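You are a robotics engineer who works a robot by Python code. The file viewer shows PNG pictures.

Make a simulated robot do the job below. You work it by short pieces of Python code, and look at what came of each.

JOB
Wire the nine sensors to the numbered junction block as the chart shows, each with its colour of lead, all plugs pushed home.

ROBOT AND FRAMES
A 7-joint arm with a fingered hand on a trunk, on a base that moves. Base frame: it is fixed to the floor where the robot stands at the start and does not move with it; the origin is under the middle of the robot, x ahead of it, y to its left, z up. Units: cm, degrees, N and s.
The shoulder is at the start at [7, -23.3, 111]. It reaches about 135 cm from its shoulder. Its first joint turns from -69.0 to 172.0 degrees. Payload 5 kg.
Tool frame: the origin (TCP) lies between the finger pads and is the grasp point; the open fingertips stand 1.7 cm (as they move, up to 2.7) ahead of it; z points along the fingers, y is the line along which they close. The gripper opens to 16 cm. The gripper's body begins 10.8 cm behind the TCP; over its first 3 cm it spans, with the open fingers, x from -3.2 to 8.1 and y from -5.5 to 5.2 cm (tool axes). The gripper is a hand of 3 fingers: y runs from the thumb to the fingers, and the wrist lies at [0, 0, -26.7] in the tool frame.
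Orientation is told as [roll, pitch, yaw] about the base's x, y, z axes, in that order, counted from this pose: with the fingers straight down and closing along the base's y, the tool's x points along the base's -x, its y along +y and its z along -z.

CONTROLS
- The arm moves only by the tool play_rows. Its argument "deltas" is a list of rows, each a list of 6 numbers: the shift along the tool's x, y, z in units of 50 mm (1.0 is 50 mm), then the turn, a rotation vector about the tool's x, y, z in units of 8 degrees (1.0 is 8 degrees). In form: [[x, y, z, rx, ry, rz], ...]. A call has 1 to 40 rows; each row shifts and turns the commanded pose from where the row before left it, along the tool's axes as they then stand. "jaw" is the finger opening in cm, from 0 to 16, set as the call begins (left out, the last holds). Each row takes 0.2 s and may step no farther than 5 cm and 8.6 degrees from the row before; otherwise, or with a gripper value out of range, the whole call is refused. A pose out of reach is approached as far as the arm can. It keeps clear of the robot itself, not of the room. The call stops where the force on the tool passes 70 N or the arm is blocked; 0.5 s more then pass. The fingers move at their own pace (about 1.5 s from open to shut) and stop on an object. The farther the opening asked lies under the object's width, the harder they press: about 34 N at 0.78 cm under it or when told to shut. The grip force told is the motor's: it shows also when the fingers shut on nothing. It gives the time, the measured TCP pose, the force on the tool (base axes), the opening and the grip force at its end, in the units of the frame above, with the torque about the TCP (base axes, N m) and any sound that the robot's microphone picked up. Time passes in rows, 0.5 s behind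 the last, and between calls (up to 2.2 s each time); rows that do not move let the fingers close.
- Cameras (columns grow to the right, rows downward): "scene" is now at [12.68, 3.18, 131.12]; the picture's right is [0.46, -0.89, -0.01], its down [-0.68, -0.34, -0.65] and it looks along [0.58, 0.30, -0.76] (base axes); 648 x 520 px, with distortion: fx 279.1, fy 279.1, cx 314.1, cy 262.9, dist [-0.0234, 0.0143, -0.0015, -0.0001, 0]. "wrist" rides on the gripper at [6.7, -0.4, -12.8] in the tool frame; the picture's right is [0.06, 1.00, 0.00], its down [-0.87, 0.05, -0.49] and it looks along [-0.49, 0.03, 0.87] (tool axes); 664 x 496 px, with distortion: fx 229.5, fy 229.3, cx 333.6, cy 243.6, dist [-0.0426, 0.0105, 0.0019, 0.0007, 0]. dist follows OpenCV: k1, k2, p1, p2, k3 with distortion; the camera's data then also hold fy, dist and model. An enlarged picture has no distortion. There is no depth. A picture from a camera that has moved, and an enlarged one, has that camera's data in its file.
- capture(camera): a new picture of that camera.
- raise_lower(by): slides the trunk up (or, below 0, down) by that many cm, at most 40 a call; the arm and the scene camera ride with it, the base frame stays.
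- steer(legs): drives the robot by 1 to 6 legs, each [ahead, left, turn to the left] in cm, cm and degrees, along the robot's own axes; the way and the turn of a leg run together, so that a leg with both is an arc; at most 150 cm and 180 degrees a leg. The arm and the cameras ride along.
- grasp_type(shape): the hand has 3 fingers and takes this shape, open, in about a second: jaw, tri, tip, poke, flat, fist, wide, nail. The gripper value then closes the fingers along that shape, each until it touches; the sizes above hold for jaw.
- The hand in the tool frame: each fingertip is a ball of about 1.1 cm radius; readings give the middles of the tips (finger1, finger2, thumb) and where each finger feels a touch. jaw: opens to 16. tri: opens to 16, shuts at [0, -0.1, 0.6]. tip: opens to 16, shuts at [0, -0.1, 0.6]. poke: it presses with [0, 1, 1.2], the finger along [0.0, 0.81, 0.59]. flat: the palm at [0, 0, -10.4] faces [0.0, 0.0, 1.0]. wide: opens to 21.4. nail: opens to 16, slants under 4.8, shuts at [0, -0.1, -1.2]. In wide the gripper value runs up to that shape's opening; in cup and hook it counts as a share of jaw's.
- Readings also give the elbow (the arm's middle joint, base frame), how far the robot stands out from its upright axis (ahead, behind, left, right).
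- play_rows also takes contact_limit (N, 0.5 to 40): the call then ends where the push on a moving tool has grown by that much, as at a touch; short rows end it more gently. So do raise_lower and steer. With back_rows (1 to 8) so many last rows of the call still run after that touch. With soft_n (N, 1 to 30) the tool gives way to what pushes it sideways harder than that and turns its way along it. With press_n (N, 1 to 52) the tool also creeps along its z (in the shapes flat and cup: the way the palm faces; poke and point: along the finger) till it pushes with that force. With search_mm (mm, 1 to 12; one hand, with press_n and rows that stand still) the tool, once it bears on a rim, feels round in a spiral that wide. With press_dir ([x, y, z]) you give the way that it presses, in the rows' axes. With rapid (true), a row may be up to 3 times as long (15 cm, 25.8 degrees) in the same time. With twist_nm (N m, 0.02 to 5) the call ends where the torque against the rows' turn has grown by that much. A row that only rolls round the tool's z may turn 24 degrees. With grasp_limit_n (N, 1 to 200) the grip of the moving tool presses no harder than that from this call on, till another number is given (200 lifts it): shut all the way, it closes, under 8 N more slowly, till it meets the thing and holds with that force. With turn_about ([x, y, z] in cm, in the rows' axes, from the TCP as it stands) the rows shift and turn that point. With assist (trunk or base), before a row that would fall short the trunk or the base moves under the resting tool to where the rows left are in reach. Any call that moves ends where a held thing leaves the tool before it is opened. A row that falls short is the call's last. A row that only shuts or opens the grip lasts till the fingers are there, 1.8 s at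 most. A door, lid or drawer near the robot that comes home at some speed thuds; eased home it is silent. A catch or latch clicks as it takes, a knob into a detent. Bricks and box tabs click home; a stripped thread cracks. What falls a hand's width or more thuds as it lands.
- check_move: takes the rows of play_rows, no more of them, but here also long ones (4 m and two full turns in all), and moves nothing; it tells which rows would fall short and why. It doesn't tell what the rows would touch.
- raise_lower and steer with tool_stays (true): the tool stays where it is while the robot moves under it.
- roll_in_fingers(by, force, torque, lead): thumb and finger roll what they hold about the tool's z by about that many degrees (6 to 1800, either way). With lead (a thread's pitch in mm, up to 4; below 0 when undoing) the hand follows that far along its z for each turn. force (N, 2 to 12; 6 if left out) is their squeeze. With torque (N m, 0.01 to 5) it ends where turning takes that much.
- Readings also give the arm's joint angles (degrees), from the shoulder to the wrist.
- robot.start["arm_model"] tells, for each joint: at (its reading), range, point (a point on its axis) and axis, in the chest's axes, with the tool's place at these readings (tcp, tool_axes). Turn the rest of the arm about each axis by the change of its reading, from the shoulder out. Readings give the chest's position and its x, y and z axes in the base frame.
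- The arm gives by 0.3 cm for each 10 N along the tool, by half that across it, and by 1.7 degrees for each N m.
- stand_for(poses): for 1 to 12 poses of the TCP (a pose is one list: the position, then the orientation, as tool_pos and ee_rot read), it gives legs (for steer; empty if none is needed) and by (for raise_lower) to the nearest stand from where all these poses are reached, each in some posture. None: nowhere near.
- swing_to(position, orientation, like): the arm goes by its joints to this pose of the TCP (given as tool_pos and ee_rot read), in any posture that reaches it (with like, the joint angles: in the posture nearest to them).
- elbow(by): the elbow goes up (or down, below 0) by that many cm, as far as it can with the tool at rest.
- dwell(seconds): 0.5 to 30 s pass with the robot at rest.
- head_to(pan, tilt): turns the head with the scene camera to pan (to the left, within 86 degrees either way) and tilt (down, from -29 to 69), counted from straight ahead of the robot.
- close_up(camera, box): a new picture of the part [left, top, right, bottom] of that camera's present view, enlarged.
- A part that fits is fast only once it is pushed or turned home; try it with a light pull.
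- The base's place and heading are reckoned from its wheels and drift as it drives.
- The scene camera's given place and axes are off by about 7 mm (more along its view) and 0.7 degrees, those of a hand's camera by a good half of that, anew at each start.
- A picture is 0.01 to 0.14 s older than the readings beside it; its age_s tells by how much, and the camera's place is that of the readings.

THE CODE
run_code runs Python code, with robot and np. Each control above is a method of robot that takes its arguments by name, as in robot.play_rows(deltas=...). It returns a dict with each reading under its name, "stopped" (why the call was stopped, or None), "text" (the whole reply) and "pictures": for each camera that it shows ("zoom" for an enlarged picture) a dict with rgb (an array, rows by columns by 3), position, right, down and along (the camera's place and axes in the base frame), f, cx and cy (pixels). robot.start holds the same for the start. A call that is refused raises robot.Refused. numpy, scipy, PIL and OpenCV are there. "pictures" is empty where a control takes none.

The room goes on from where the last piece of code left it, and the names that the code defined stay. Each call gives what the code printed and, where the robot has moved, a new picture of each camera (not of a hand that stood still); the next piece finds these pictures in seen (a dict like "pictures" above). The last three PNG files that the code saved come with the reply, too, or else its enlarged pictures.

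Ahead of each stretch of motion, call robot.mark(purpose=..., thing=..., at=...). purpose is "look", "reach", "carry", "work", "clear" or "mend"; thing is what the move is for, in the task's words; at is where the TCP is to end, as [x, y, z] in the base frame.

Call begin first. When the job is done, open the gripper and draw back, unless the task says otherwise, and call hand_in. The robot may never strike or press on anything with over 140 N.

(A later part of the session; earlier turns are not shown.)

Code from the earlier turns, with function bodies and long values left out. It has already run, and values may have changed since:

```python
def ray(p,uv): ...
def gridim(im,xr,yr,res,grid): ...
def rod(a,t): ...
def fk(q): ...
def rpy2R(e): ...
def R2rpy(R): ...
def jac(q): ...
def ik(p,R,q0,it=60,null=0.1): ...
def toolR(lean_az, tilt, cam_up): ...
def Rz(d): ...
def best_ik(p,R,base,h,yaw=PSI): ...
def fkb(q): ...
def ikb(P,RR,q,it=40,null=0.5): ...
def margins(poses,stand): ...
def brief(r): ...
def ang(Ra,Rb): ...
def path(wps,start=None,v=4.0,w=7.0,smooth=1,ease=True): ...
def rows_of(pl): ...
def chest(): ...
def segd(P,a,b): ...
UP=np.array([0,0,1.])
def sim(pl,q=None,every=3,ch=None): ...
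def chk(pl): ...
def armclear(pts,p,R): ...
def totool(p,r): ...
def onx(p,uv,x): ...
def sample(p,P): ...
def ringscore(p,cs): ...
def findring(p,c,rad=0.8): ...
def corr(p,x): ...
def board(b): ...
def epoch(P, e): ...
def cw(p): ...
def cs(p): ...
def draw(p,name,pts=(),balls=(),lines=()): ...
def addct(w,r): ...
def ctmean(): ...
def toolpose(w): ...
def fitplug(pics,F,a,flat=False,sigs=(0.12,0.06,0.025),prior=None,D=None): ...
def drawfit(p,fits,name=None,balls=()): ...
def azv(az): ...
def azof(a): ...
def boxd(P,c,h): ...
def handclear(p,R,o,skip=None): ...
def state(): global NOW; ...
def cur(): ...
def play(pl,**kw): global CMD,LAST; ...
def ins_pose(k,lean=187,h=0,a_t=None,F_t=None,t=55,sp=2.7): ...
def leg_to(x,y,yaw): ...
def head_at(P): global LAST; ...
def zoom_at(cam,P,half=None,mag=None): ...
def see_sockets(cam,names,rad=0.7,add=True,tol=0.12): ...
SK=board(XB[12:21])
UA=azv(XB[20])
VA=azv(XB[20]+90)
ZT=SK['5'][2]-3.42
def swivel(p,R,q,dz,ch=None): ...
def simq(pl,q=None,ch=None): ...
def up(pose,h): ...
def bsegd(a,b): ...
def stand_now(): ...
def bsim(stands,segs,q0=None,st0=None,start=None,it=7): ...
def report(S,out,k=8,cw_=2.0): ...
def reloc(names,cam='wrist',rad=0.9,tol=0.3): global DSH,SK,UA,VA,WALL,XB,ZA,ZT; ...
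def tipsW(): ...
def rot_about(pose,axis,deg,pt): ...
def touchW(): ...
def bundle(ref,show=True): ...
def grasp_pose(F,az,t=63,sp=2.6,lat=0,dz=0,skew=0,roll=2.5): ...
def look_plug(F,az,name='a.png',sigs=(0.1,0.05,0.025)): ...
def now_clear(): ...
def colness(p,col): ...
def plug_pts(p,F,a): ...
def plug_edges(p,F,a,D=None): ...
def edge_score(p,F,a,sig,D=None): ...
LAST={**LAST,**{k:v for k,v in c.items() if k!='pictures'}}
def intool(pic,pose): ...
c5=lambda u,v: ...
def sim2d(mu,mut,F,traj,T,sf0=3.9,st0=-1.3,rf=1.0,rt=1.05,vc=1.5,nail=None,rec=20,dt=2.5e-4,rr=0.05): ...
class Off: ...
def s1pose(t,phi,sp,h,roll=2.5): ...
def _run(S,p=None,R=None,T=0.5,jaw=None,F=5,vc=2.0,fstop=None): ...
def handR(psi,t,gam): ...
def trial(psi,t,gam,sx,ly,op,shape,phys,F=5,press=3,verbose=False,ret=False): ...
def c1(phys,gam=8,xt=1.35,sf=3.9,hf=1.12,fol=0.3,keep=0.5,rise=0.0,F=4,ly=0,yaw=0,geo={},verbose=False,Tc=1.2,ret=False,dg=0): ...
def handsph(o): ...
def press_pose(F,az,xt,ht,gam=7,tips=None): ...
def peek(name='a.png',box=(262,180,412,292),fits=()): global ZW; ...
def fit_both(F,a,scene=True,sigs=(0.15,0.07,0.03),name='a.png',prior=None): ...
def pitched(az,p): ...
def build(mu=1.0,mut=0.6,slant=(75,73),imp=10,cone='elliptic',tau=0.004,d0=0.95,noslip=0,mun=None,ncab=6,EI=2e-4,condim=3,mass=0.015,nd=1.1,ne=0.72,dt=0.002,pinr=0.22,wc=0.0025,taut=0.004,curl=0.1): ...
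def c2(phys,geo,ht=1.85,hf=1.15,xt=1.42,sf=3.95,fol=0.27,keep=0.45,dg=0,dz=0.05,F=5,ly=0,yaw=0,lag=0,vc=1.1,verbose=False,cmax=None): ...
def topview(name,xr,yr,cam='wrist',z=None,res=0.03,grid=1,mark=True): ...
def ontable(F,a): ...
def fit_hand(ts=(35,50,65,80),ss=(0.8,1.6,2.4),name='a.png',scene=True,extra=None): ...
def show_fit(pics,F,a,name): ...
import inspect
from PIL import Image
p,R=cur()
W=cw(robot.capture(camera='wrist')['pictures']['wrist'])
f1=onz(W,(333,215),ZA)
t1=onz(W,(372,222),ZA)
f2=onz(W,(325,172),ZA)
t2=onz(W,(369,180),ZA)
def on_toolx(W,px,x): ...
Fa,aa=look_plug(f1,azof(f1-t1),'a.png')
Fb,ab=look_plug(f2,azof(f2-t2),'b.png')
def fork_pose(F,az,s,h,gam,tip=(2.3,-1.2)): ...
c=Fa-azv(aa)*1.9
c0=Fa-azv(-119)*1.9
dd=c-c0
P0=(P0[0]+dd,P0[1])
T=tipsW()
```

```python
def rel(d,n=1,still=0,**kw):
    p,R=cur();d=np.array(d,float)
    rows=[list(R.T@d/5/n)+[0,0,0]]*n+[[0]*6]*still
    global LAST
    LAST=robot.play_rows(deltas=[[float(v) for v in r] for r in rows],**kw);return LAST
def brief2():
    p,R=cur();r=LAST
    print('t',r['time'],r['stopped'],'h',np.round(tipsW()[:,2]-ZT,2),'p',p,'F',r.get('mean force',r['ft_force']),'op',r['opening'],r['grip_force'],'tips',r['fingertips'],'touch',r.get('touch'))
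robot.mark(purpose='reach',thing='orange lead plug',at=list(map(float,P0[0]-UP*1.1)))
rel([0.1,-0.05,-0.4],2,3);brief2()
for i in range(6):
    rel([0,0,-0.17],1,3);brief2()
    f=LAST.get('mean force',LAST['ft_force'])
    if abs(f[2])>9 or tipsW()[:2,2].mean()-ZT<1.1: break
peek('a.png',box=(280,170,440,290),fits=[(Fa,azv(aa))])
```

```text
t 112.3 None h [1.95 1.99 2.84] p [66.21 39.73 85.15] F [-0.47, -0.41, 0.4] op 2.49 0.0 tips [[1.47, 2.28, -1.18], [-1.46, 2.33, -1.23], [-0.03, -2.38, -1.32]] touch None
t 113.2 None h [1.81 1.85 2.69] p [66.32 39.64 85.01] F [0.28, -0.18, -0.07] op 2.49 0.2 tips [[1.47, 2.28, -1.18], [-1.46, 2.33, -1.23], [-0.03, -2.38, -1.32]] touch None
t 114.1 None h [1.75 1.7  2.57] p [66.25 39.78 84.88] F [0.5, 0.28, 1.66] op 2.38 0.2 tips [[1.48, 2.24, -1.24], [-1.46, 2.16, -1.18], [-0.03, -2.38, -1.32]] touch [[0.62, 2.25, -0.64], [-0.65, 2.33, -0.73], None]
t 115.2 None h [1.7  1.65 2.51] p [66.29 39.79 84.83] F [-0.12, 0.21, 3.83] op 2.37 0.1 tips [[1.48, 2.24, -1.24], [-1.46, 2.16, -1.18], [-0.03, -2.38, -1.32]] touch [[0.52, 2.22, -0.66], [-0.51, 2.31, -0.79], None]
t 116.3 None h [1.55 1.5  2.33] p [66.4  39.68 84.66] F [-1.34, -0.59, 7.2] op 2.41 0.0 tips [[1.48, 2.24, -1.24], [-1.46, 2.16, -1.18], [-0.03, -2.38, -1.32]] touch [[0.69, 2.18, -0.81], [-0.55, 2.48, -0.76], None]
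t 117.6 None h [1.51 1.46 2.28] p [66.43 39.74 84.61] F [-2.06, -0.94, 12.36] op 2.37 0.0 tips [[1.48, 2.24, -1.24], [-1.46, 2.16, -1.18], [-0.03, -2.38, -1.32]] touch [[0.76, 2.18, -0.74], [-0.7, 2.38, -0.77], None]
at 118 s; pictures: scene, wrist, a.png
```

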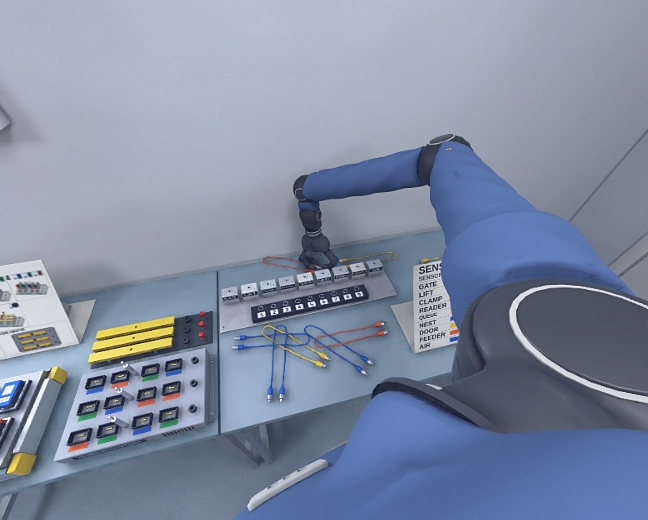

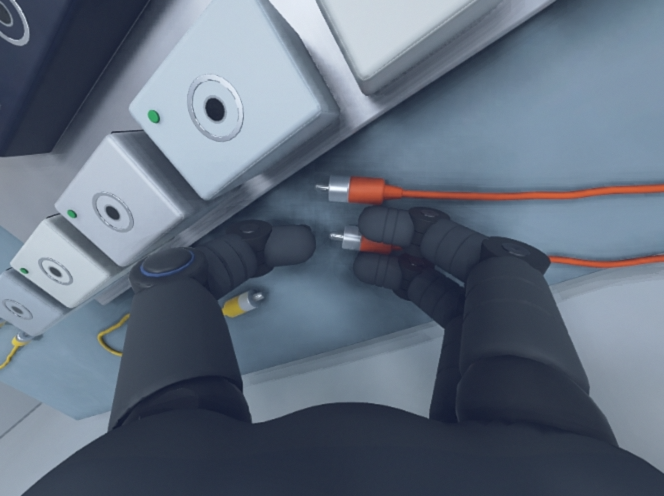

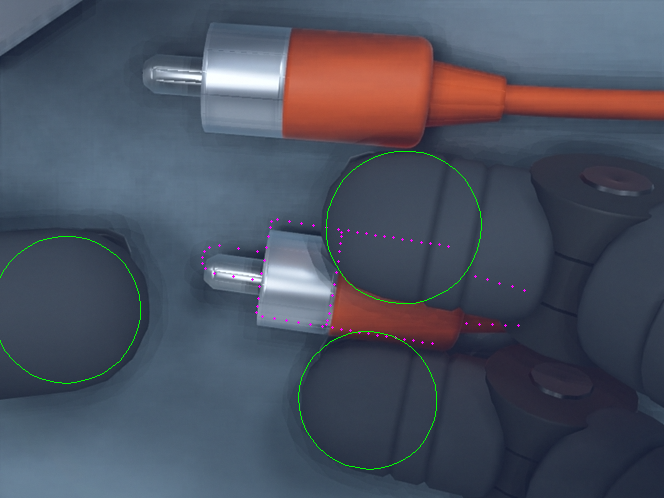

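```python
for i in range(3):
    LAST=robot.dwell(seconds=1.0);brief2()
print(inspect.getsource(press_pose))
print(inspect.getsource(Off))
```

```text
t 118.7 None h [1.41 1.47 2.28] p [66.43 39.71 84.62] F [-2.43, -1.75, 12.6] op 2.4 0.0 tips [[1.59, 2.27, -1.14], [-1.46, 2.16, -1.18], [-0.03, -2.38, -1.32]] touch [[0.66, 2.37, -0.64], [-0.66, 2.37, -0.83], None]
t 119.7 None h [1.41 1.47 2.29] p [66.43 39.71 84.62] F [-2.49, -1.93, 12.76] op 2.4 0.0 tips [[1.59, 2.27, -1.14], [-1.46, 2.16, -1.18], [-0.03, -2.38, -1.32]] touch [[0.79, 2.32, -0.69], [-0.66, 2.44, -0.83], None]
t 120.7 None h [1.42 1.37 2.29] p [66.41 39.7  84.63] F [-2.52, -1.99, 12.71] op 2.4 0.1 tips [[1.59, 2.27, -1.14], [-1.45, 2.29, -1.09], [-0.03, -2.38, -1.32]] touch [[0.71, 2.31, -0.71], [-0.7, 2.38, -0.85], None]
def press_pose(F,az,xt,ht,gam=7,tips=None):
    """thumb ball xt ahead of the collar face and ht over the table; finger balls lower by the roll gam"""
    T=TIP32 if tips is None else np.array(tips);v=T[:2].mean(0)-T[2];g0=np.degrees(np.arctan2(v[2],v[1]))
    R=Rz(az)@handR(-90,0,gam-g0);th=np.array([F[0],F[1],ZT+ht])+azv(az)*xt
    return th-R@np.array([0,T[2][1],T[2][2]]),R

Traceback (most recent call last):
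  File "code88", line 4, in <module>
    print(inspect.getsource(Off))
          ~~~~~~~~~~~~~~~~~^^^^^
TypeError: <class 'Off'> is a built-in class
at 121 s; pictures: scene, wrist
```

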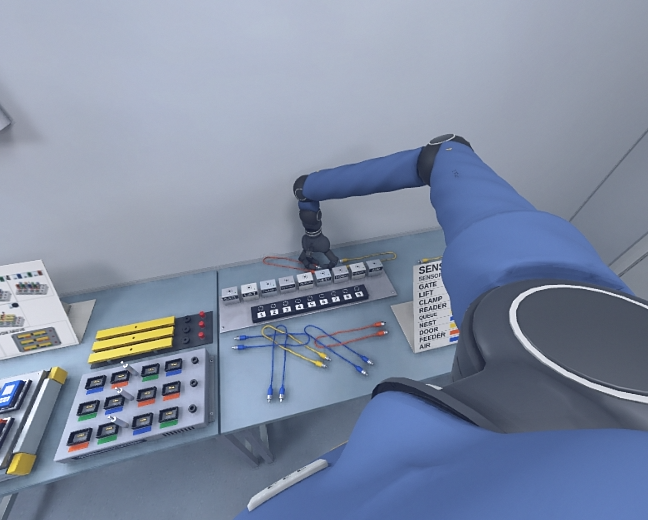

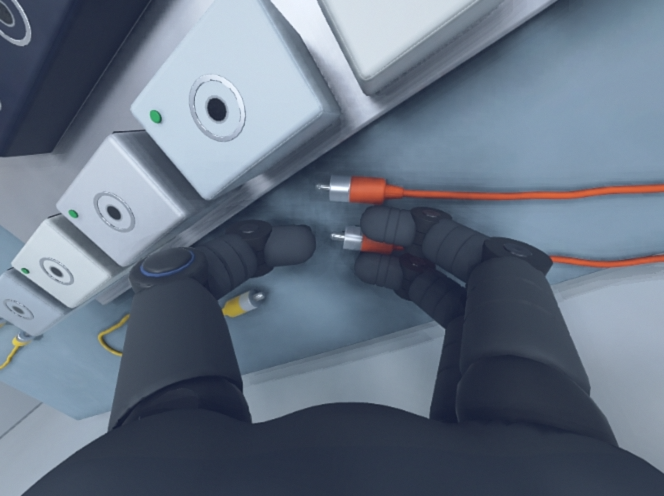

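```python
for i in range(4):
    rel([0.02,0.02,-0.3],1,3);brief2()
    f=LAST.get('mean force',LAST['ft_force'])
    if abs(f[2])>30 or tipsW()[:2,2].mean()-ZT<1.08: break
peek('a.png',box=(280,170,440,290),fits=[(Fa,azv(aa))])
```

```text
t 121.5 None h [1.47 1.5  2.33] p [66.18 39.71 84.67] F [-2.0, -2.09, 16.97] op 2.43 0.1 tips [[1.59, 2.27, -1.14], [-1.48, 2.18, -1.16], [-0.03, -2.38, -1.32]] touch [[0.62, 2.24, -0.67], [-0.81, 2.37, -0.84], None]
t 122.6 None h [1.4  1.37 2.17] p [66.46 39.96 84.52] F [-2.61, -1.6, 21.74] op 2.4 0.1 tips [[1.53, 2.14, -1.19], [-1.48, 2.18, -1.16], [-0.03, -2.38, -1.32]] touch [[0.63, 2.17, -0.81], [-0.7, 2.33, -0.84], None]
t 123.9 None h [1.44 1.34 2.12] p [66.46 39.88 84.48] F [-2.67, -3.01, 28.91] op 2.35 0.1 tips [[1.49, 2.1, -1.25], [-1.43, 2.06, -1.14], [-0.03, -2.38, -1.32]] touch [[0.65, 2.19, -0.83], [-0.68, 2.21, -0.95], None]
t 125.1 None h [1.56 1.35 2.11] p [66.45 39.85 84.48] F [-4.65, -3.8, 37.41] op 2.35 0.1 tips [[1.46, 2.05, -1.35], [-1.43, 2.06, -1.14], [-0.03, -2.38, -1.32]] touch [[0.68, 2.12, -0.81], [-0.73, 2.32, -0.93], None]
at 125 s; pictures: scene, wrist, a.png
```

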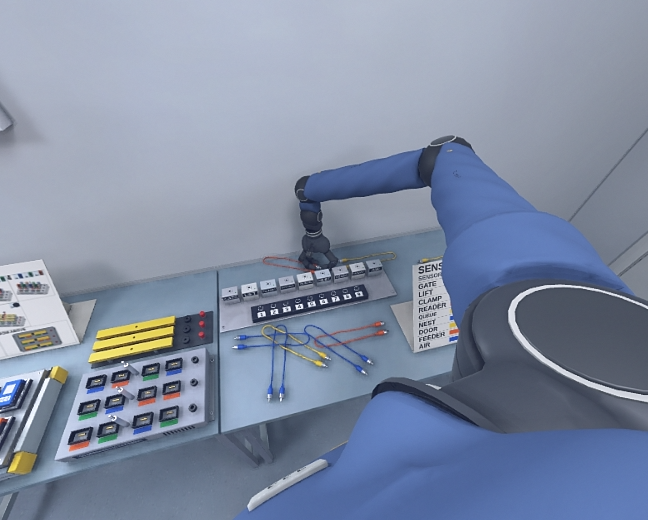

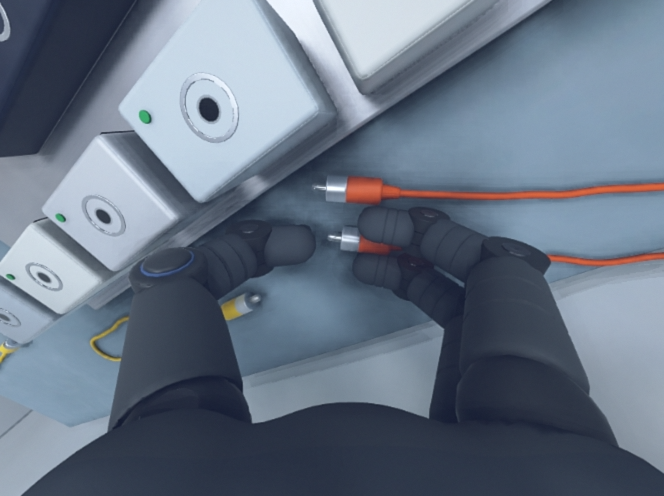

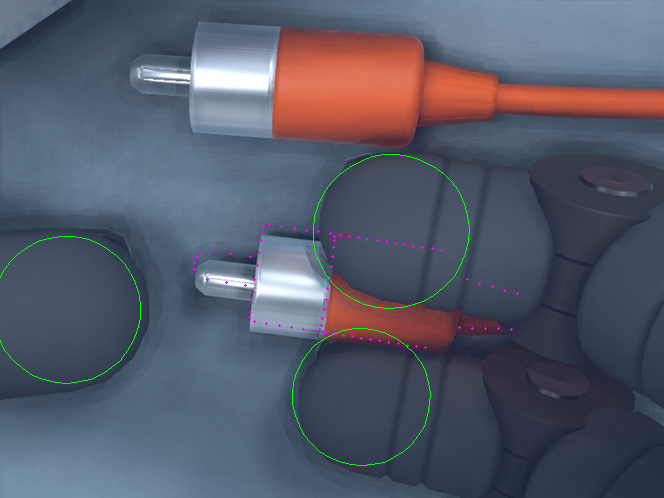

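```python
robot.mark(purpose='carry',thing='orange lead plug',at=list(map(float,cur()[0]+UP*1.2)))
rel([0.1,0.1,2.0],4,2);brief2()
peek('a.png',box=(280,170,440,290),fits=[(Fa,azv(aa))])
```

```text
t 126.8 None h [1.26 1.37 2.81] p [66.5  39.89 85.12] F [-0.16, -0.37, 5.87] op 4.46 0.0 tips [[1.52, 3.01, -0.62], [-1.4, 3.0, -0.72], [-0.03, -2.38, -1.32]] touch [[0.74, 3.03, -0.17], [-0.67, 3.14, -0.35], None]
at 127 s; pictures: scene, wrist, a.png
```

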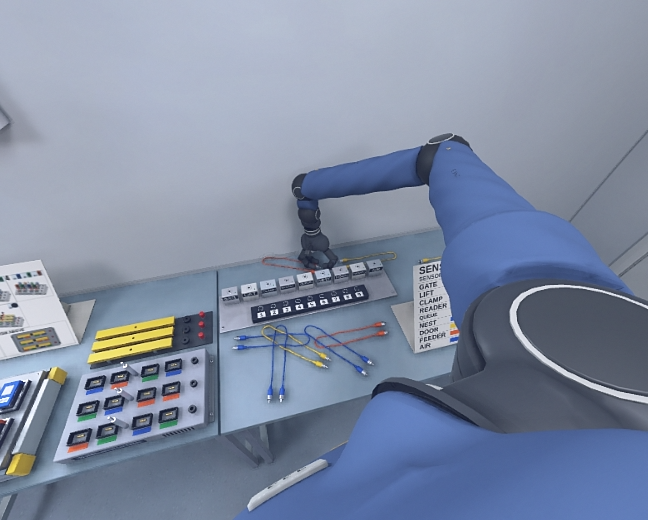

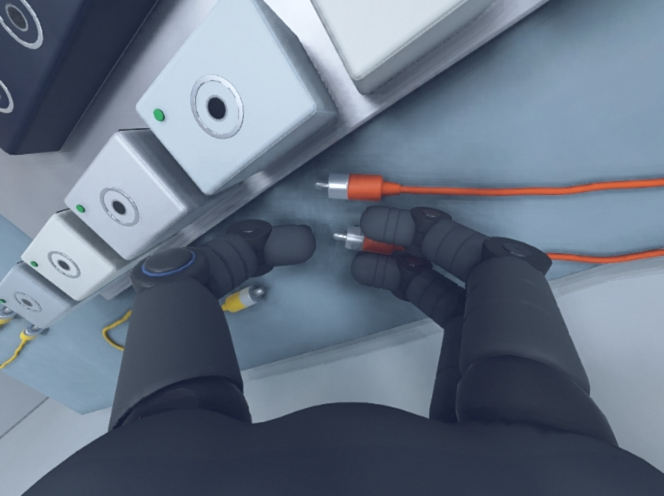

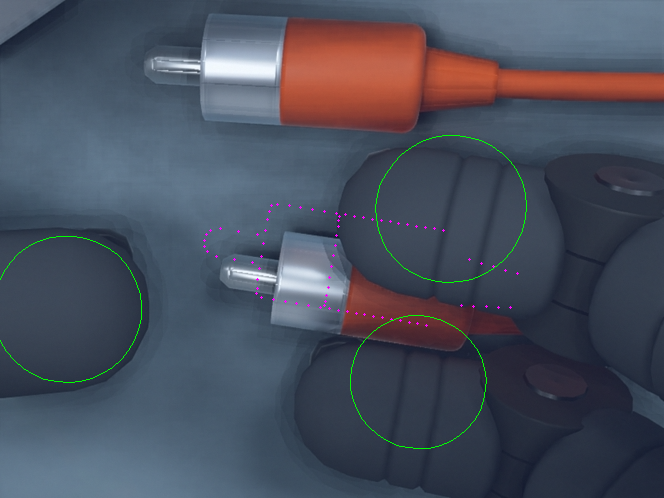

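```python
print(LAST['text'])
LAST=robot.dwell(seconds=0.5);brief2()
peek('a.png',box=(280,170,440,290),fits=[(Fa,azv(aa))])
zs=zoom_at('scene',[cur()[0]+np.array([0,6,4]),cur()[0]+np.array([0,-4,-1])]);Image.fromarray(zs['rgb']).save('b.png')
```

```text
time: 126.8
tool_pos: [66.48, 40.0, 85.18]
ee_rot: [-8.9, 0.1, -28.9]
ft_force: [0.2, 0.0, 2.7]
mean force: [-0.16, -0.37, 5.87]
torque: [0.09, -0.09, -0.03]
opening: 4.46
grip_force: 0.0
shape: nail
fingertips: [[1.52, 3.01, -0.62], [-1.4, 3.0, -0.72], [-0.03, -2.38, -1.32]]
touch: [[0.74, 3.03, -0.17], [-0.67, 3.14, -0.35], -]
joint angles: [75.6, 52.2, -102.6, 78.6, -73.6, -5.0, 85.9]
elbow: [45.95, 14.15, 139.78]
joints allow a turn about the tool's z of: [90.0, -270.0]
trunk travel left (down, up): [-89.0, 5.0]
robot x, y, heading: [-24.14, 49.52, 29.6]
stands out: [85.9, 28.0, 28.0, 74.8]
chest position: [-23.05, 49.33, 149.78]
chest axes: [[0.8681, 0.4964, -0.0044], [-0.4964, 0.8681, 0.005], [0.0063, -0.0022, 1.0]]
head pan, tilt: [-36.9, 46.8]
t 127.8 None h [1.88 1.95 2.86] p [66.54 39.75 85.17] F [-0.08, -0.26, -0.31] op 2.38 0.0 tips [[1.54, 2.3, -1.09], [-1.52, 2.22, -1.14], [-0.03, -2.38, -1.32]] touch None
at 128 s; pictures: scene, wrist, a.png, b.png
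```

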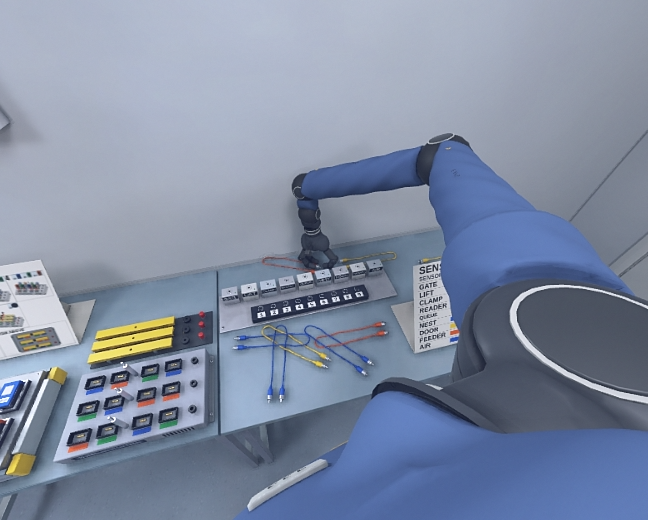

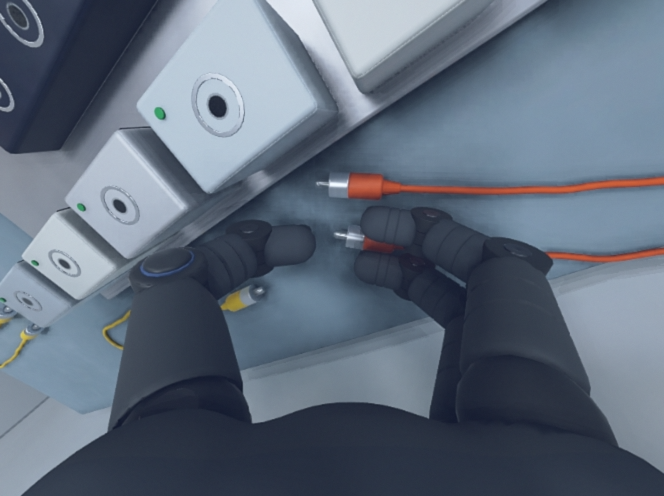

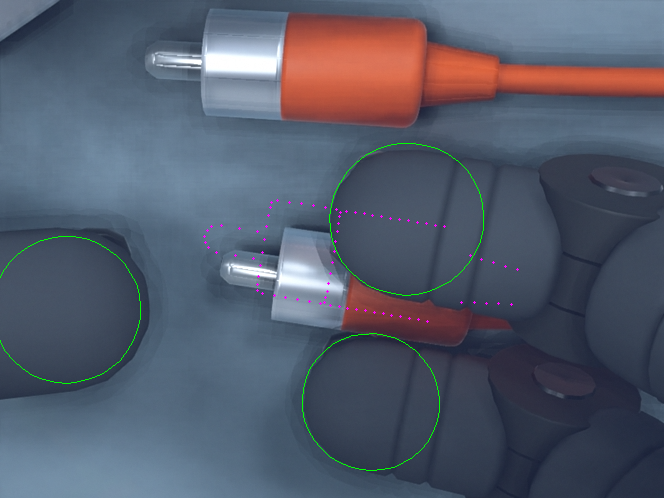

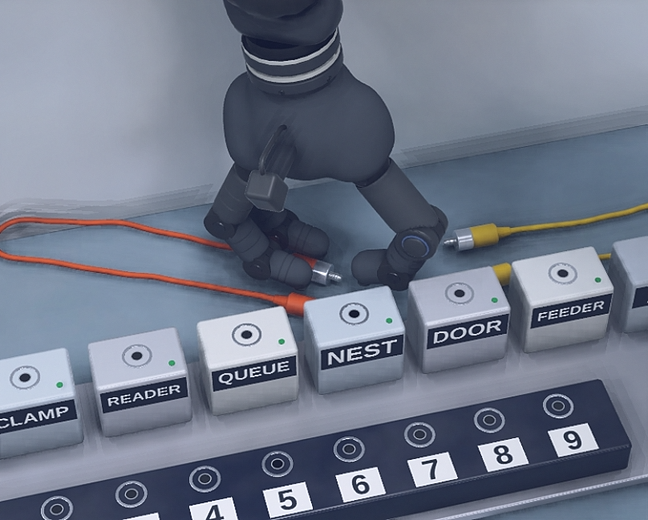

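```python
import mujoco,time
_M2={}
def build2(mu=1.0,mut=0.6,slant=0,mun=0.3,EI=5e-4,wc=0.004,mass=0.015,noslip=3,ncab=8,nail=True,rel=0.35,caps=False):
    key=(mu,mut,slant,mun,EI,wc,mass,noslip,ncab,nail,rel,caps)
    if key in _M2: return _M2[key]
    def finger(n,x,sg,r,nw,nd,ne):
        sl=np.radians(slant);d=np.array([0,-sg*np.sin(sl),np.cos(sl)]);e=np.array([0,sg*np.cos(sl),np.sin(sl)]);j=-d*0.0255;c=d*(nd/100-0.006)+e*ne/100
        k=j+np.array([0,sg*0.02,-0.038])
        nl=f'<geom name="{n}n" type="box" pos="0 {c[1]} {c[2]}" xyaxes="1 0 0 0 {d[1]} {d[2]}" size="{nw/100} 0.006 0.0008" friction="{mun} 0.002 0.0001" priority="2" contype="2" conaffinity="5"/>' if nail else ''
        return f'''<body name="{n}" pos="{x/100} 0 0" gravcomp="1"><joint name="{n}" type="slide" axis="0 {sg} 0" damping="{120 if x==0 else 60}" armature="0.1"/><joint name="{n}z" type="slide" axis="0 0 1" stiffness="10000" damping="40" armature="0.1"/><inertial pos="0 0 0" mass="0.03" diaginertia="1e-5 1e-5 1e-5"/>
<geom name="{n}" type="capsule" fromto="0 0 0 0 {j[1]} {j[2]}" size="{r/100}" friction="{mu} 0.002 0.0001" priority="1" solref="0.008 1" solimp="0.7 0.99 0.0028 0.5 2" contype="2" conaffinity="5"/>
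<geom name="{n}m" type="capsule" fromto="0 {k[1]} {k[2]} 0 {j[1]} {j[2]}" size="{r/100}" friction="{mu} 0.002 0.0001" priority="1" contype="2" conaffinity="5"/>{nl}</body>'''
    L=0.03
    cab=''.join(f'<body pos="{-0.026 if i==0 else -L} 0 0"><joint type="ball" stiffness="{EI/L}" damping="2e-4" armature="2e-6"/><geom type="capsule" fromto="0 0 0 {-L} 0 0" size="0.002" mass="{wc}" friction="{mut}" contype="4" conaffinity="3"/>' for i in range(ncab))+'</body>'*ncab
    bd='type="capsule" fromto="0.0065 0 0 -0.0085 0 0"' if caps else 'type="cylinder" fromto="0.014 0 0 -0.016 0 0"'
    xml=f'''<mujoco><option timestep="0.001" cone="elliptic" impratio="20" noslip_iterations="{noslip}" integrator="implicitfast" tolerance="1e-7"/><default><geom solref="0.003 1" solimp="0.95 0.99 0.0005"/></default><worldbody>
<geom name="table" type="plane" size="1 1 1" friction="{mut}" contype="1" conaffinity="6"/>
<body name="plug" pos="-0.014 0 0.0075"><freejoint/><geom name="body" {bd} size="0.0075" mass="{mass}" friction="{mut}" contype="4" conaffinity="3"/>
<geom name="pin" type="capsule" fromto="0.014 0 0 0.021 0 0" size="0.0025" mass="0.0003" friction="{mut}" contype="4" conaffinity="3"/><geom name="rel" type="capsule" fromto="-0.016 0 0 -0.023 0 0" size="{rel/100}" mass="0.0003" friction="{mut}" contype="4" conaffinity="3"/>{cab}</body>
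<body name="root" mocap="true" pos="0 0 0"/>
<body name="hand" gravcomp="1"><joint name="hx" type="slide" axis="1 0 0" damping="250" armature="2"/><joint name="hy" type="slide" axis="0 1 0" damping="250" armature="2"/><joint name="hz" type="slide" axis="0 0 1" damping="180" armature="2"/><joint name="hr" type="hinge" axis="0 -1 0" damping="2" armature="0.02"/><inertial pos="0 0 0" mass="0.5" diaginertia="0.001 0.001 0.001"/>
<body name="tool" xyaxes="0 -1 0 -1 0 0" gravcomp="1">{finger('f1',1.5,1,1.1,0.55,1.07,0.85)}{finger('f2',-1.5,1,1.1,0.55,1.07,0.85)}{finger('th',0,-1,1.2,0.7,1.1,0.9)}</body></body>
</worldbody><actuator><position joint="hx" kp="6600"/><position joint="hy" kp="6600"/><position joint="hz" kp="3300"/><position joint="hr" kp="60"/><position joint="f1" kp="8000"/><position joint="f2" kp="8000"/><position joint="th" kp="16000"/></actuator></mujoco>'''
    _M2[key]=mujoco.MjModel.from_xml_string(xml);return _M2[key]
class S2:
    # state: x (toward pin), y, z of the middle between ball lines (cm), gam (thumb up, deg), opening
    def __init__(s,st,**kw):
        s.m=build2(**kw);s.d=mujoco.MjData(s.m);s.j={n:s.m.jnt_qposadr[s.m.joint(n).id] for n in ('hx','hy','hz','hr','f1','f2','th')}
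        s.st=np.array(st,float);s.ft=np.array([1.1,1.1,1.2])+st[4]/2;s.b=s.m.body('plug').id;s.fmax=0
        s.set(s.st)
        for i,n in enumerate(s.j): s.d.qpos[s.j[n]]=s.d.ctrl[i]
        for i in range(300): mujoco.mj_step(s.m,s.d)
    def set(s,v):
        s.d.ctrl[:3]=v[:3]/100;s.d.ctrl[3]=np.radians(v[3]);s.d.ctrl[4:]=s.ft/100
    def go(s,to,T,lim=None,vf=5.0):
        to=np.array(to,float);n=int(T/0.005);a=s.st.copy();goal=np.array([1.1,1.1,1.2])+to[4]/2
        for i in range(n):
            v=a+(to-a)*(i+1)/n
            if lim is None: s.ft=np.array([1.1,1.1,1.2])+v[4]/2
            else:
                F=-s.d.actuator_force[4:]*[2,2,1]-np.array([120,120,120])*np.maximum(-s.d.qvel[[s.m.jnt_dofadr[s.m.joint(k).id] for k in ('f1','f2','th')]],0)
                s.ft=np.maximum(s.ft-np.clip((lim-F)/lim*2,-1,1)*vf*0.005,goal)
            s.set(v);mujoco.mj_step(s.m,s.d,5);s.fmax=max(s.fmax,abs(s.d.actuator_force[2]))
        s.st=to
    def plug(s):
        R=s.d.xmat[s.b].reshape(3,3);a=R[:,0];return s.d.xpos[s.b]*100+a*1.4,a
    def tips(s): return np.array([s.d.xpos[s.m.body(n).id]*100 for n in ('f1','f2','th')])
    def info(s):
        F,a=s.plug();T=s.tips();f=s.d.actuator_force
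        cs_=sorted({'-'.join(sorted([s.m.geom(c.geom1).name or 'c',s.m.geom(c.geom2).name or 'c'])) for c in s.d.contact[:s.d.ncon]}-{'c-table'})
        return 'pitch %.0f yaw %.0f F %s s %s h %s D %.2f Fx %.1f Fz %.1f sq %.1f %s'%(np.degrees(np.arctan2(-a[2],a[0])),np.degrees(np.arcsin(a[1])),np.round(F,2),np.round(-(T-F)@a,2),np.round(T[1:,2],2),np.linalg.norm(T[:2].mean(0)-T[2]),f[0],f[2],-f[6],' '.join(cs_))
def st_from(xt,ht,gam,o,y=0):
    g=np.radians(gam);r=1.2+o/2;return np.array([xt-r*np.cos(g),y,ht-r*np.sin(g),gam,o])
t0=time.time()
for mu in (0.4,0.7,1.0):
  for mut in (0.3,0.8):
    s=S2(st_from(0.25,3.0,14,2.4),mu=mu,mut=mut)
    s.go(st_from(0.25,2.3,14,2.4),0.4);s.go(s.st,0.2);print(mu,mut,s.info())
    s.go(st_from(1.05,2.25,14,2.4),0.6);s.go(s.st,0.2);print('   ',s.info())
print(time.time()-t0)
```

```text
0.4 0.3 pitch 0 yaw 0 F [-0.    0.    0.74] s [ 4.32  4.32 -0.23] h [1.3  2.49] D 4.70 Fx 0.4 Fz -4.7 sq 0.7 body-table body-th
    pitch -0 yaw -0 F [0.22 0.   0.75] s [ 3.75  3.75 -0.82] h [1.26 2.37] D 4.70 Fx 1.1 Fz -4.1 sq 0.0 body-table body-th f1n-table f2n-table
0.4 0.8 pitch 0 yaw 0 F [ 0.   -0.    0.74] s [ 4.32  4.32 -0.23] h [1.3  2.49] D 4.70 Fx 0.4 Fz -4.7 sq 0.7 body-table body-th
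    pitch -1 yaw 0 F [0.2  0.   0.79] s [ 3.73  3.73 -0.85] h [1.26 2.37] D 4.70 Fx 1.1 Fz -4.1 sq 0.1 body-table body-th f1n-table f2n-table
0.7 0.3 pitch 0 yaw -0 F [ 0.   -0.    0.74] s [ 4.32  4.32 -0.22] h [1.3  2.49] D 4.70 Fx 0.5 Fz -4.7 sq 0.7 body-table body-th
    pitch 30 yaw -0 F [ 0.37 -0.    0.64] s [3.68 3.68 0.32] h [1.26 2.41] D 4.70 Fx 0.8 Fz -4.5 sq 0.4 body-table body-th f1n-table f2n-table
0.7 0.8 pitch 0 yaw -0 F [ 0.   -0.    0.74] s [ 4.32  4.32 -0.22] h [1.3  2.49] D 4.70 Fx 0.6 Fz -4.7 sq 0.6 body-table body-th
    pitch 29 yaw -0 F [ 0.36 -0.    0.65] s [3.69 3.69 0.26] h [1.26 2.41] D 4.70 Fx 0.9 Fz -4.5 sq 0.3 body-table body-th f1n-table f2n-table
1.0 0.3 pitch 0 yaw -0 F [0.01 0.   0.74] s [ 4.33  4.33 -0.21] h [1.3  2.49] D 4.70 Fx 0.5 Fz -4.7 sq 0.7 body-table body-th
    pitch 32 yaw -0 F [0.4  0.   0.63] s [3.66 3.66 0.41] h [1.26 2.42] D 4.70 Fx 0.8 Fz -4.6 sq 0.4 body-table body-th f1n-table f2n-table
1.0 0.8 pitch 1 yaw 0 F [0.   0.   0.74] s [ 4.33  4.33 -0.21] h [1.3  2.49] D 4.70 Fx 0.6 Fz -4.7 sq 0.6 body-table body-th
    pitch 32 yaw 0 F [0.39 0.   0.63] s [3.66 3.66 0.4 ] h [1.26 2.42] D 4.70 Fx 1.0 Fz -4.6 sq 0.3 body-table body-th f1n-table f2n-table
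4.120465517044067
at 128 s; pictures: none, as the robot has not moved
```

```python
def trial(kw,xt=0.25,gam=14,lim=4,vf=1.5,end=(1.2,3.1,0),T=1.6,verbose=False,drag=0.8,hp=2.2,o=2.4,wait=0.2,y=0):
    s=S2(st_from(xt,3.0,gam,o,y),**kw)
    s.go(st_from(xt,hp,gam,o,y),0.3);s.go(st_from(xt+drag,hp,gam,o,y),0.5);s.go(s.st,0.1)
    if verbose: print('  tip',s.info())
    a=s.st.copy();a[4]=0;s.st=a.copy()
    s.go(a,wait,lim,vf)
    if verbose: print('  w  ',s.info())
    b=np.array([end[0],y,end[1],end[2],0])
    for k in range(1,5):
        s.go(a+(b-a)*k/4,T/4,lim,vf)
        if verbose: print('  ',k,s.info())
    s.go(b,0.4,12,vf);s.go(b+[0,0,3,0,0],0.4,12,vf)
    return s
for sl,gam in ((0,16),(51,17)):
    print('slant',sl);print(trial(dict(mu=0.8,slant=sl),gam=gam,verbose=True).info())
```

```text
slant 0
  tip pitch -0 yaw 0 F [0.13 0.   0.75] s [ 3.67  3.67 -0.87] h [1.28 2.5 ] D 4.70 Fx 3.4 Fz -10.3 sq 0.0 body-f1 body-f2 body-table f1n-table f2n-table
  w   pitch -0 yaw -0 F [ 0.22 -0.    0.75] s [ 3.49  3.49 -0.55] h [1.28 2.38] D 4.19 Fx 2.3 Fz -8.5 sq 4.0 body-f1 body-f2 body-table body-th f1n-table f2n-table
   1 pitch 4 yaw -0 F [ 0.57 -0.    0.75] s [ 3.43  3.45 -0.52] h [1.48 2.36] D 4.11 Fx 5.1 Fz -0.3 sq 3.9 body-f1 body-f2 body-table body-th
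   2 pitch 15 yaw -0 F [ 1.07 -0.01  0.72] s [3.46 3.48 0.17] h [2.05 2.58] D 3.60 Fx 5.4 Fz -0.8 sq 3.6 body-f1 body-f2 body-table body-th
   3 pitch 27 yaw -0 F [ 1.75 -0.02  0.67] s [3.49 3.51 0.97] h [2.57 2.8 ] D 2.95 Fx 4.7 Fz 0.4 sq 1.6 body-f1 body-f2 body-table body-th
   4 pitch 38 yaw -1 F [ 2.45 -0.03  0.68] s [3.51 3.54 1.55] h [3.07 3.09] D 2.50 Fx 4.4 Fz 0.9 sq 2.6 body-f1 body-f2 body-th pin-table
pitch 43 yaw -1 F [ 2.48 -0.04  3.1 ] s [3.5  3.55 1.82] h [5.69 5.7 ] D 2.33 Fx 0.1 Fz 13.4 sq 2.5 body-f1 body-f2 body-th
slant 51
  tip pitch -0 yaw 0 F [0.14 0.   0.75] s [ 3.67  3.67 -0.85] h [1.27 2.56] D 4.70 Fx 4.0 Fz -12.2 sq 0.0 body-f1 body-f2 body-table f1n-table f2n-table
  w   pitch 0 yaw -0 F [ 0.28 -0.    0.74] s [ 3.52  3.52 -0.47] h [1.26 2.45] D 4.17 Fx 2.9 Fz -10.3 sq 3.9 body-f1 body-f2 body-table body-th f1n-table f2n-table pin-thn
   1 pitch 4 yaw -0 F [ 0.5  -0.    0.74] s [ 3.42  3.43 -0.45] h [1.48 2.41] D 4.07 Fx 6.2 Fz -2.4 sq 3.9 body-f1 body-f2 body-table body-th pin-thn
   2 pitch 14 yaw -0 F [ 1.   -0.01  0.72] s [3.44 3.46 0.1 ] h [1.99 2.56] D 3.65 Fx 5.4 Fz -0.6 sq 3.6 body-f1 body-f2 body-table body-th
   3 pitch 20 yaw -0 F [ 1.49 -0.01  0.89] s [3.46 3.47 0.24] h [2.47 2.74] D 3.53 Fx 3.7 Fz 2.0 sq 4.0 body-f1 body-f2 body-th body-thn
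   4 pitch 24 yaw -0 F [ 1.96 -0.01  1.22] s [3.46 3.47 0.24] h [3.03 3.04] D 3.53 Fx 3.7 Fz 2.1 sq 4.0 body-f1 body-f2 body-th body-thn
pitch 26 yaw -0 F [ 1.95 -0.02  3.86] s [3.41 3.38 0.28] h [5.72 5.66] D 3.43 Fx 0.1 Fz 13.4 sq 12.0 body-f1 body-f2 body-th body-thn
at 128 s; pictures: none, as the robot has not moved
```

```python
for sl,gam in ((0,12),(51,12)):
    print('slant',sl);print(trial(dict(mu=0.8,slant=sl),gam=gam,verbose=True).info())
print(trial(dict(mu=0.8,slant=0),gam=12,verbose=True,end=(1.6,2.6,6)).info())
```

```text
slant 0
  tip pitch 33 yaw 0 F [0.4  0.   0.62] s [3.73 3.73 0.41] h [1.36 2.39] D 4.70 Fx 0.4 Fz -4.6 sq 0.5 body-table body-th pin-table
  w   pitch 24 yaw -0 F [ 0.3  -0.    0.67] s [3.57 3.57 0.24] h [1.48 2.42] D 4.17 Fx -1.2 Fz -6.6 sq 4.0 body-f1 body-f2 body-table body-th
   1 pitch 32 yaw -0 F [0.49 0.   0.63] s [3.3  3.31 0.39] h [1.8  2.41] D 3.86 Fx 5.7 Fz -1.5 sq 3.7 body-f1 body-f2 body-table body-th
   2 pitch 39 yaw 0 F [0.91 0.   0.69] s [3.27 3.27 0.71] h [2.19 2.58] D 3.62 Fx 4.8 Fz 0.2 sq 3.8 body-f1 body-f2 body-th pin-table
   3 pitch 47 yaw 0 F [1.24 0.   0.76] s [3.23 3.23 1.09] h [2.63 2.82] D 3.36 Fx 4.7 Fz 0.3 sq 3.8 body-f1 body-f2 body-th pin-table
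   4 pitch 57 yaw 0 F [1.6  0.01 0.84] s [3.17 3.17 1.46] h [3.07 3.07] D 3.13 Fx 4.3 Fz 0.9 sq 2.8 body-f1 body-f2 body-th
pitch 74 yaw 2 F [1.34 0.09 3.15] s [2.95 2.85 2.08] h [5.72 5.65] D 2.69 Fx 0.0 Fz 13.4 sq 11.4 body-f1 body-f2 body-th
slant 51
  tip pitch 33 yaw 0 F [0.4  0.   0.62] s [3.73 3.73 0.41] h [1.36 2.39] D 4.70 Fx 0.4 Fz -4.6 sq 0.5 body-table body-th pin-table
  w   pitch 24 yaw -0 F [ 0.3  -0.    0.67] s [3.57 3.57 0.24] h [1.48 2.42] D 4.17 Fx -1.2 Fz -6.6 sq 4.0 body-f1 body-f2 body-table body-th
   1 pitch 33 yaw 0 F [0.49 0.   0.63] s [3.28 3.28 0.41] h [1.8  2.41] D 3.84 Fx 5.7 Fz -1.5 sq 3.7 body-f1 body-f2 body-table body-th
   2 pitch 39 yaw 0 F [0.91 0.   0.69] s [3.25 3.24 0.71] h [2.19 2.57] D 3.61 Fx 4.7 Fz 0.2 sq 3.9 body-f1 body-f2 body-th body-thn pin-table
   3 pitch 42 yaw 0 F [1.43 0.01 0.93] s [3.24 3.23 0.72] h [2.58 2.78] D 3.59 Fx 3.8 Fz 1.9 sq 4.0 body-f1 body-f2 body-th body-thn
   4 pitch 45 yaw 0 F [1.95 0.01 1.24] s [3.24 3.22 0.72] h [3.03 3.04] D 3.58 Fx 3.8 Fz 1.9 sq 4.0 body-f1 body-f2 body-th body-thn
pitch 50 yaw 0 F [1.82 0.01 3.88] s [2.98 3.   0.81] h [5.71 5.65] D 3.33 Fx 0.0 Fz 13.4 sq 11.7 body-f1 body-f2 body-th body-thn
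  tip pitch 33 yaw 0 F [0.4  0.   0.62] s [3.73 3.73 0.41] h [1.36 2.39] D 4.70 Fx 0.4 Fz -4.6 sq 0.5 body-table body-th pin-table
  w   pitch 24 yaw -0 F [ 0.3  -0.    0.67] s [3.57 3.57 0.24] h [1.48 2.42] D 4.17 Fx -1.2 Fz -6.6 sq 4.0 body-f1 body-f2 body-table body-th
   1 pitch 31 yaw 0 F [0.52 0.   0.64] s [3.26 3.26 0.34] h [1.69 2.39] D 3.88 Fx 7.3 Fz -3.7 sq 3.8 body-f1 body-f2 body-table body-th
   2 pitch 34 yaw 0 F [1.04 0.01 0.64] s [3.23 3.22 0.51] h [1.85 2.45] D 3.74 Fx 5.8 Fz -1.2 sq 3.8 body-f1 body-f2 body-th pin-table
   3 pitch 39 yaw 0 F [1.55 0.02 0.69] s [3.2  3.17 0.74] h [2.12 2.59] D 3.56 Fx 5.7 Fz -0.9 sq 3.9 body-f1 body-f2 body-th pin-table
   4 pitch 45 yaw 1 F [2.13 0.03 0.74] s [3.16 3.13 1.  ] h [2.4  2.77] D 3.38 Fx 5.7 Fz -0.9 sq 2.3 body-f1 body-f2 body-th pin-table
pitch 67 yaw 2 F [2.01 0.09 2.7 ] s [2.94 2.85 2.05] h [5.06 5.29] D 2.70 Fx 0.0 Fz 13.4 sq 10.0 body-f1 body-f2 body-th
at 128 s; pictures: none, as the robot has not moved
```

```python
import os;print(os.cpu_count())
def tipped(kw,xt=0.25,gam=12,drag=0.8,hp=2.2,o=2.4,y=0):
    s=S2(st_from(xt,2.9,gam,o,y),**kw)
    s.go(st_from(xt,hp,gam,o,y),0.25);s.go(st_from(xt+drag,hp,gam,o,y),0.4);s.go(s.st,0.1);return s
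import copy
def clone(s):
    c=copy.copy(s);c.d=copy.copy(s.d);c.ft=s.ft.copy();c.st=s.st.copy();return c
def finish(s0,wps,lim=4,vf=1.5,verbose=False,lim2=12):
    s=clone(s0);a=s.st.copy();a[4]=-0.4;s.st=a.copy()
    for T,dx,dz,dg in wps:
        s.go(a+[dx,0,dz,dg,0],T,lim,vf)
        if verbose: print('   ',s.info())
    s.go(s.st+[0,0,1.5,0,0],0.5,lim2,vf)
    return s
def short(s):
    F,a=s.plug();T=s.tips();ss=-(T-F)@a;g=np.degrees(s.d.qpos[s.j['hr']])
    return '%3.0f/%.1f/%.1f'%(np.degrees(np.arctan2(-a[2],a[0]))+g,ss[:2].mean(),ss[2])
t0=time.time()
cases=[dict(mu=0.6,mut=0.6),dict(mu=0.8,mut=0.3),dict(mu=1.0,mut=1.0),dict(mu=1.3,mut=0.6),dict(mu=1.0,mut=0.6,EI=2e-4,wc=0.002)]
S0=[tipped(k) for k in cases]
for s in S0: print(s.info())
W={'low':[(0.25,0,0,0),(0.5,0.5,0.0,0),(0.6,1.2,0.7,-4),(0.6,1.6,1.4,-8)],
   'back':[(0.25,0,0,0),(0.5,0.2,0.3,0),(0.6,0.3,0.9,0),(0.6,0.3,1.4,0)],
   'up':[(0.25,0,0,0),(1.2,0,1.5,0)],
   'roll':[(0.25,0,0,0),(0.6,0.5,0.7,-6),(0.8,1.0,1.4,-12)],
   'rollup':[(0.25,0,0,0),(0.6,0.3,0.6,6),(0.8,0.6,1.4,10)]}
for n,w in W.items():
    print(n,[short(finish(s,w)) for s in S0])
print(time.time()-t0)
```

```text
2
pitch 32 yaw -0 F [0.39 0.   0.62] s [3.72 3.72 0.39] h [1.35 2.38] D 4.71 Fx -0.1 Fz -4.4 sq 1.0 body-table body-th pin-table
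pitch 33 yaw 0 F [ 0.4  -0.    0.62] s [3.73 3.73 0.41] h [1.36 2.39] D 4.70 Fx 0.4 Fz -4.6 sq 0.6 body-table body-th pin-table
pitch 33 yaw 0 F [0.4  0.   0.62] s [3.73 3.73 0.41] h [1.36 2.39] D 4.70 Fx 0.5 Fz -4.7 sq 0.4 body-table body-th pin-table
pitch 33 yaw -0 F [ 0.4  -0.    0.62] s [3.73 3.73 0.42] h [1.36 2.39] D 4.70 Fx 0.6 Fz -4.7 sq 0.3 body-table body-th pin-table
pitch 33 yaw 0 F [ 0.4  -0.    0.62] s [3.73 3.73 0.42] h [1.36 2.39] D 4.70 Fx 0.5 Fz -4.6 sq 0.5 body-table body-th pin-table
low [' 79/2.9/2.3', ' 73/3.0/2.1', ' 68/3.0/1.9', ' 63/3.0/1.6', ' 75/2.8/2.1']
back [' 76/3.0/2.3', ' 72/3.0/2.1', ' 69/3.0/1.9', ' 63/3.0/1.6', ' 74/2.9/2.1']
up [' 75/3.0/2.3', ' 71/3.0/2.1', ' 68/3.0/1.9', ' 62/3.1/1.6', ' 72/2.9/2.0']
roll [' 75/3.0/2.3', ' 71/3.0/2.1', ' 68/3.0/1.9', ' 62/3.1/1.6', ' 73/2.9/2.1']
rollup [' 76/3.0/2.3', ' 73/3.0/2.2', ' 69/3.0/2.0', ' 63/3.0/1.7', ' 74/2.9/2.1']
30.373154401779175
at 128 s; pictures: none, as the robot has not moved
```

```python
t0=time.time()
S1=[S0[i] for i in (0,1,2,3)]
W={'a':[(0.2,0,0,0),(0.8,0.6,1.0,-8),(0.6,1.2,1.0,-12),(0.4,1.4,1.0,-12)],
   'b':[(0.2,0,0,0),(1.0,0.4,1.7,-12),(0.6,0.9,1.2,-12)],
   'c':[(0.2,0,0,0),(1.0,0.4,1.7,-24),(0.6,0.9,1.2,-20)],
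   'd':[(0.2,0,0,0),(1.0,0.4,1.7,-12),(0.6,1.4,0.9,-12)],
   'e':[(0.2,0,0,0),(0.5,0.3,-0.1,0),(1.0,0.6,1.3,-12),(0.4,1.2,1.2,-12)],
   }
for n,w in W.items():
    print(n,[short(finish(s,w,lim=3)) for s in S1])
finish(S1[2],W['d'],lim=3,verbose=True)
print(time.time()-t0)
```

```text
a [' 76/2.9/2.3', ' 72/3.0/2.1', ' 70/2.9/1.9', ' 64/3.0/1.6']
b [' 77/2.9/2.3', ' 71/3.0/2.1', ' 69/2.9/1.9', ' 63/3.0/1.6']
c [' 77/3.0/2.3', ' 72/3.0/2.1', ' 69/2.9/1.9', ' 62/3.0/1.6']
d [' 84/2.6/2.3', ' 70/3.1/2.1', ' 70/2.9/1.9', ' 63/3.0/1.6']
e [' 86/2.6/2.3', ' 77/2.8/2.1', ' 74/2.8/1.9', ' 65/2.9/1.6']
    pitch 26 yaw 0 F [0.32 0.   0.66] s [3.56 3.56 0.29] h [1.47 2.41] D 4.22 Fx -1.1 Fz -6.1 sq 3.1 body-table body-th
    pitch 54 yaw 0 F [0.28 0.02 1.11] s [3.27 3.27 1.37] h [3.29 3.31] D 3.26 Fx 1.0 Fz 3.3 sq 3.0 body-f1 body-f2 body-th
    pitch 55 yaw 1 F [0.73 0.04 0.81] s [3.17 3.13 1.37] h [2.95 2.98] D 3.16 Fx 8.7 Fz -10.9 sq 2.3 body-f1 body-f2 body-th pin-table
23.44422483444214
at 128 s; pictures: none, as the robot has not moved
```

```python
p,R=cur()
tg=(np.array([p[0]+0.3,p[1],92.4]),R)
robot.mark(purpose='mend',thing='change the hand shape for the orange plug',at=list(map(float,tg[0])))
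r=play(path([tg],v=3.5))
LAST=robot.grasp_type(shape='jaw');brief2()
p,R=cur()
hov=(np.array([p[0]-0.2,p[1],89.0]),R)
robot.mark(purpose='reach',thing='orange lead plug',at=list(map(float,hov[0])))
r=play([(p,R)]*4+path([hov],start=(p,R),v=1.0)+[hov]*2,jaw=2.4,grasp_limit_n=200)
print(tipsW()[:,2]-ZT)
W=cw(robot.capture(camera='wrist')['pictures']['wrist']);Image.fromarray(W['rgb']).resize((1328,992),Image.LANCZOS).save('a.png')
zs=zoom_at('scene',[cur()[0]+np.array([0,7,12]),cur()[0]+np.array([0,-7,-4])]);Image.fromarray(zs['rgb']).save('b.png')
```

```text
t 129.1 stop None pos [66.74 39.86 92.31] err [-0.1   0.11 -0.09] ang 0.2 F [-0.2, 0.7, 0.0] open 2.38 grip 0.0 q [86.2, 53.5, -111.2, 83.8, -74.7, -0.2, 89.4] elb [45.98, 13.33, 145.9]
    torque: [-0.02, 0.02, 0.01] | fingertips: [[1.54, 2.3, -1.09], [-1.52, 2.22, -1.14], [-0.03, -2.38, -1.32]] | joints allow a turn about the tool's z of: [80.0, -270.0]
t 130.0 None h [6.12 6.18 9.13] p [66.72 39.89 92.28] F [-0.1, 0.2, -0.2] op 15.7 0.2 tips [[1.47, 8.55, 0.82], [-1.52, 8.51, 0.76], [-0.01, -9.01, 0.59]] touch None
t 134.5 stop None pos [66.55 39.69 88.94] err [ 0.03 -0.2  -0.06] ang 0.1 F [-0.5, -0.3, 0.6] open 2.51 grip 0.1 q [86.0, 51.9, -115.5, 82.4, -70.4, 0.9, 89.8] elb [46.76, 14.56, 145.52]
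    mean force: [-0.04, 0.29, 0.1] | torque: [0.03, 0.01, -0.01] | fingertips: [[1.56, 2.25, 0.56], [-1.58, 2.19, 0.65], [-0.01, -2.4, 0.49]] | joints allow a turn about the tool's z of: [90.0, -270.0]
[4.03 3.95 4.85]
at 135 s; pictures: scene, wrist, a.png, b.png
```

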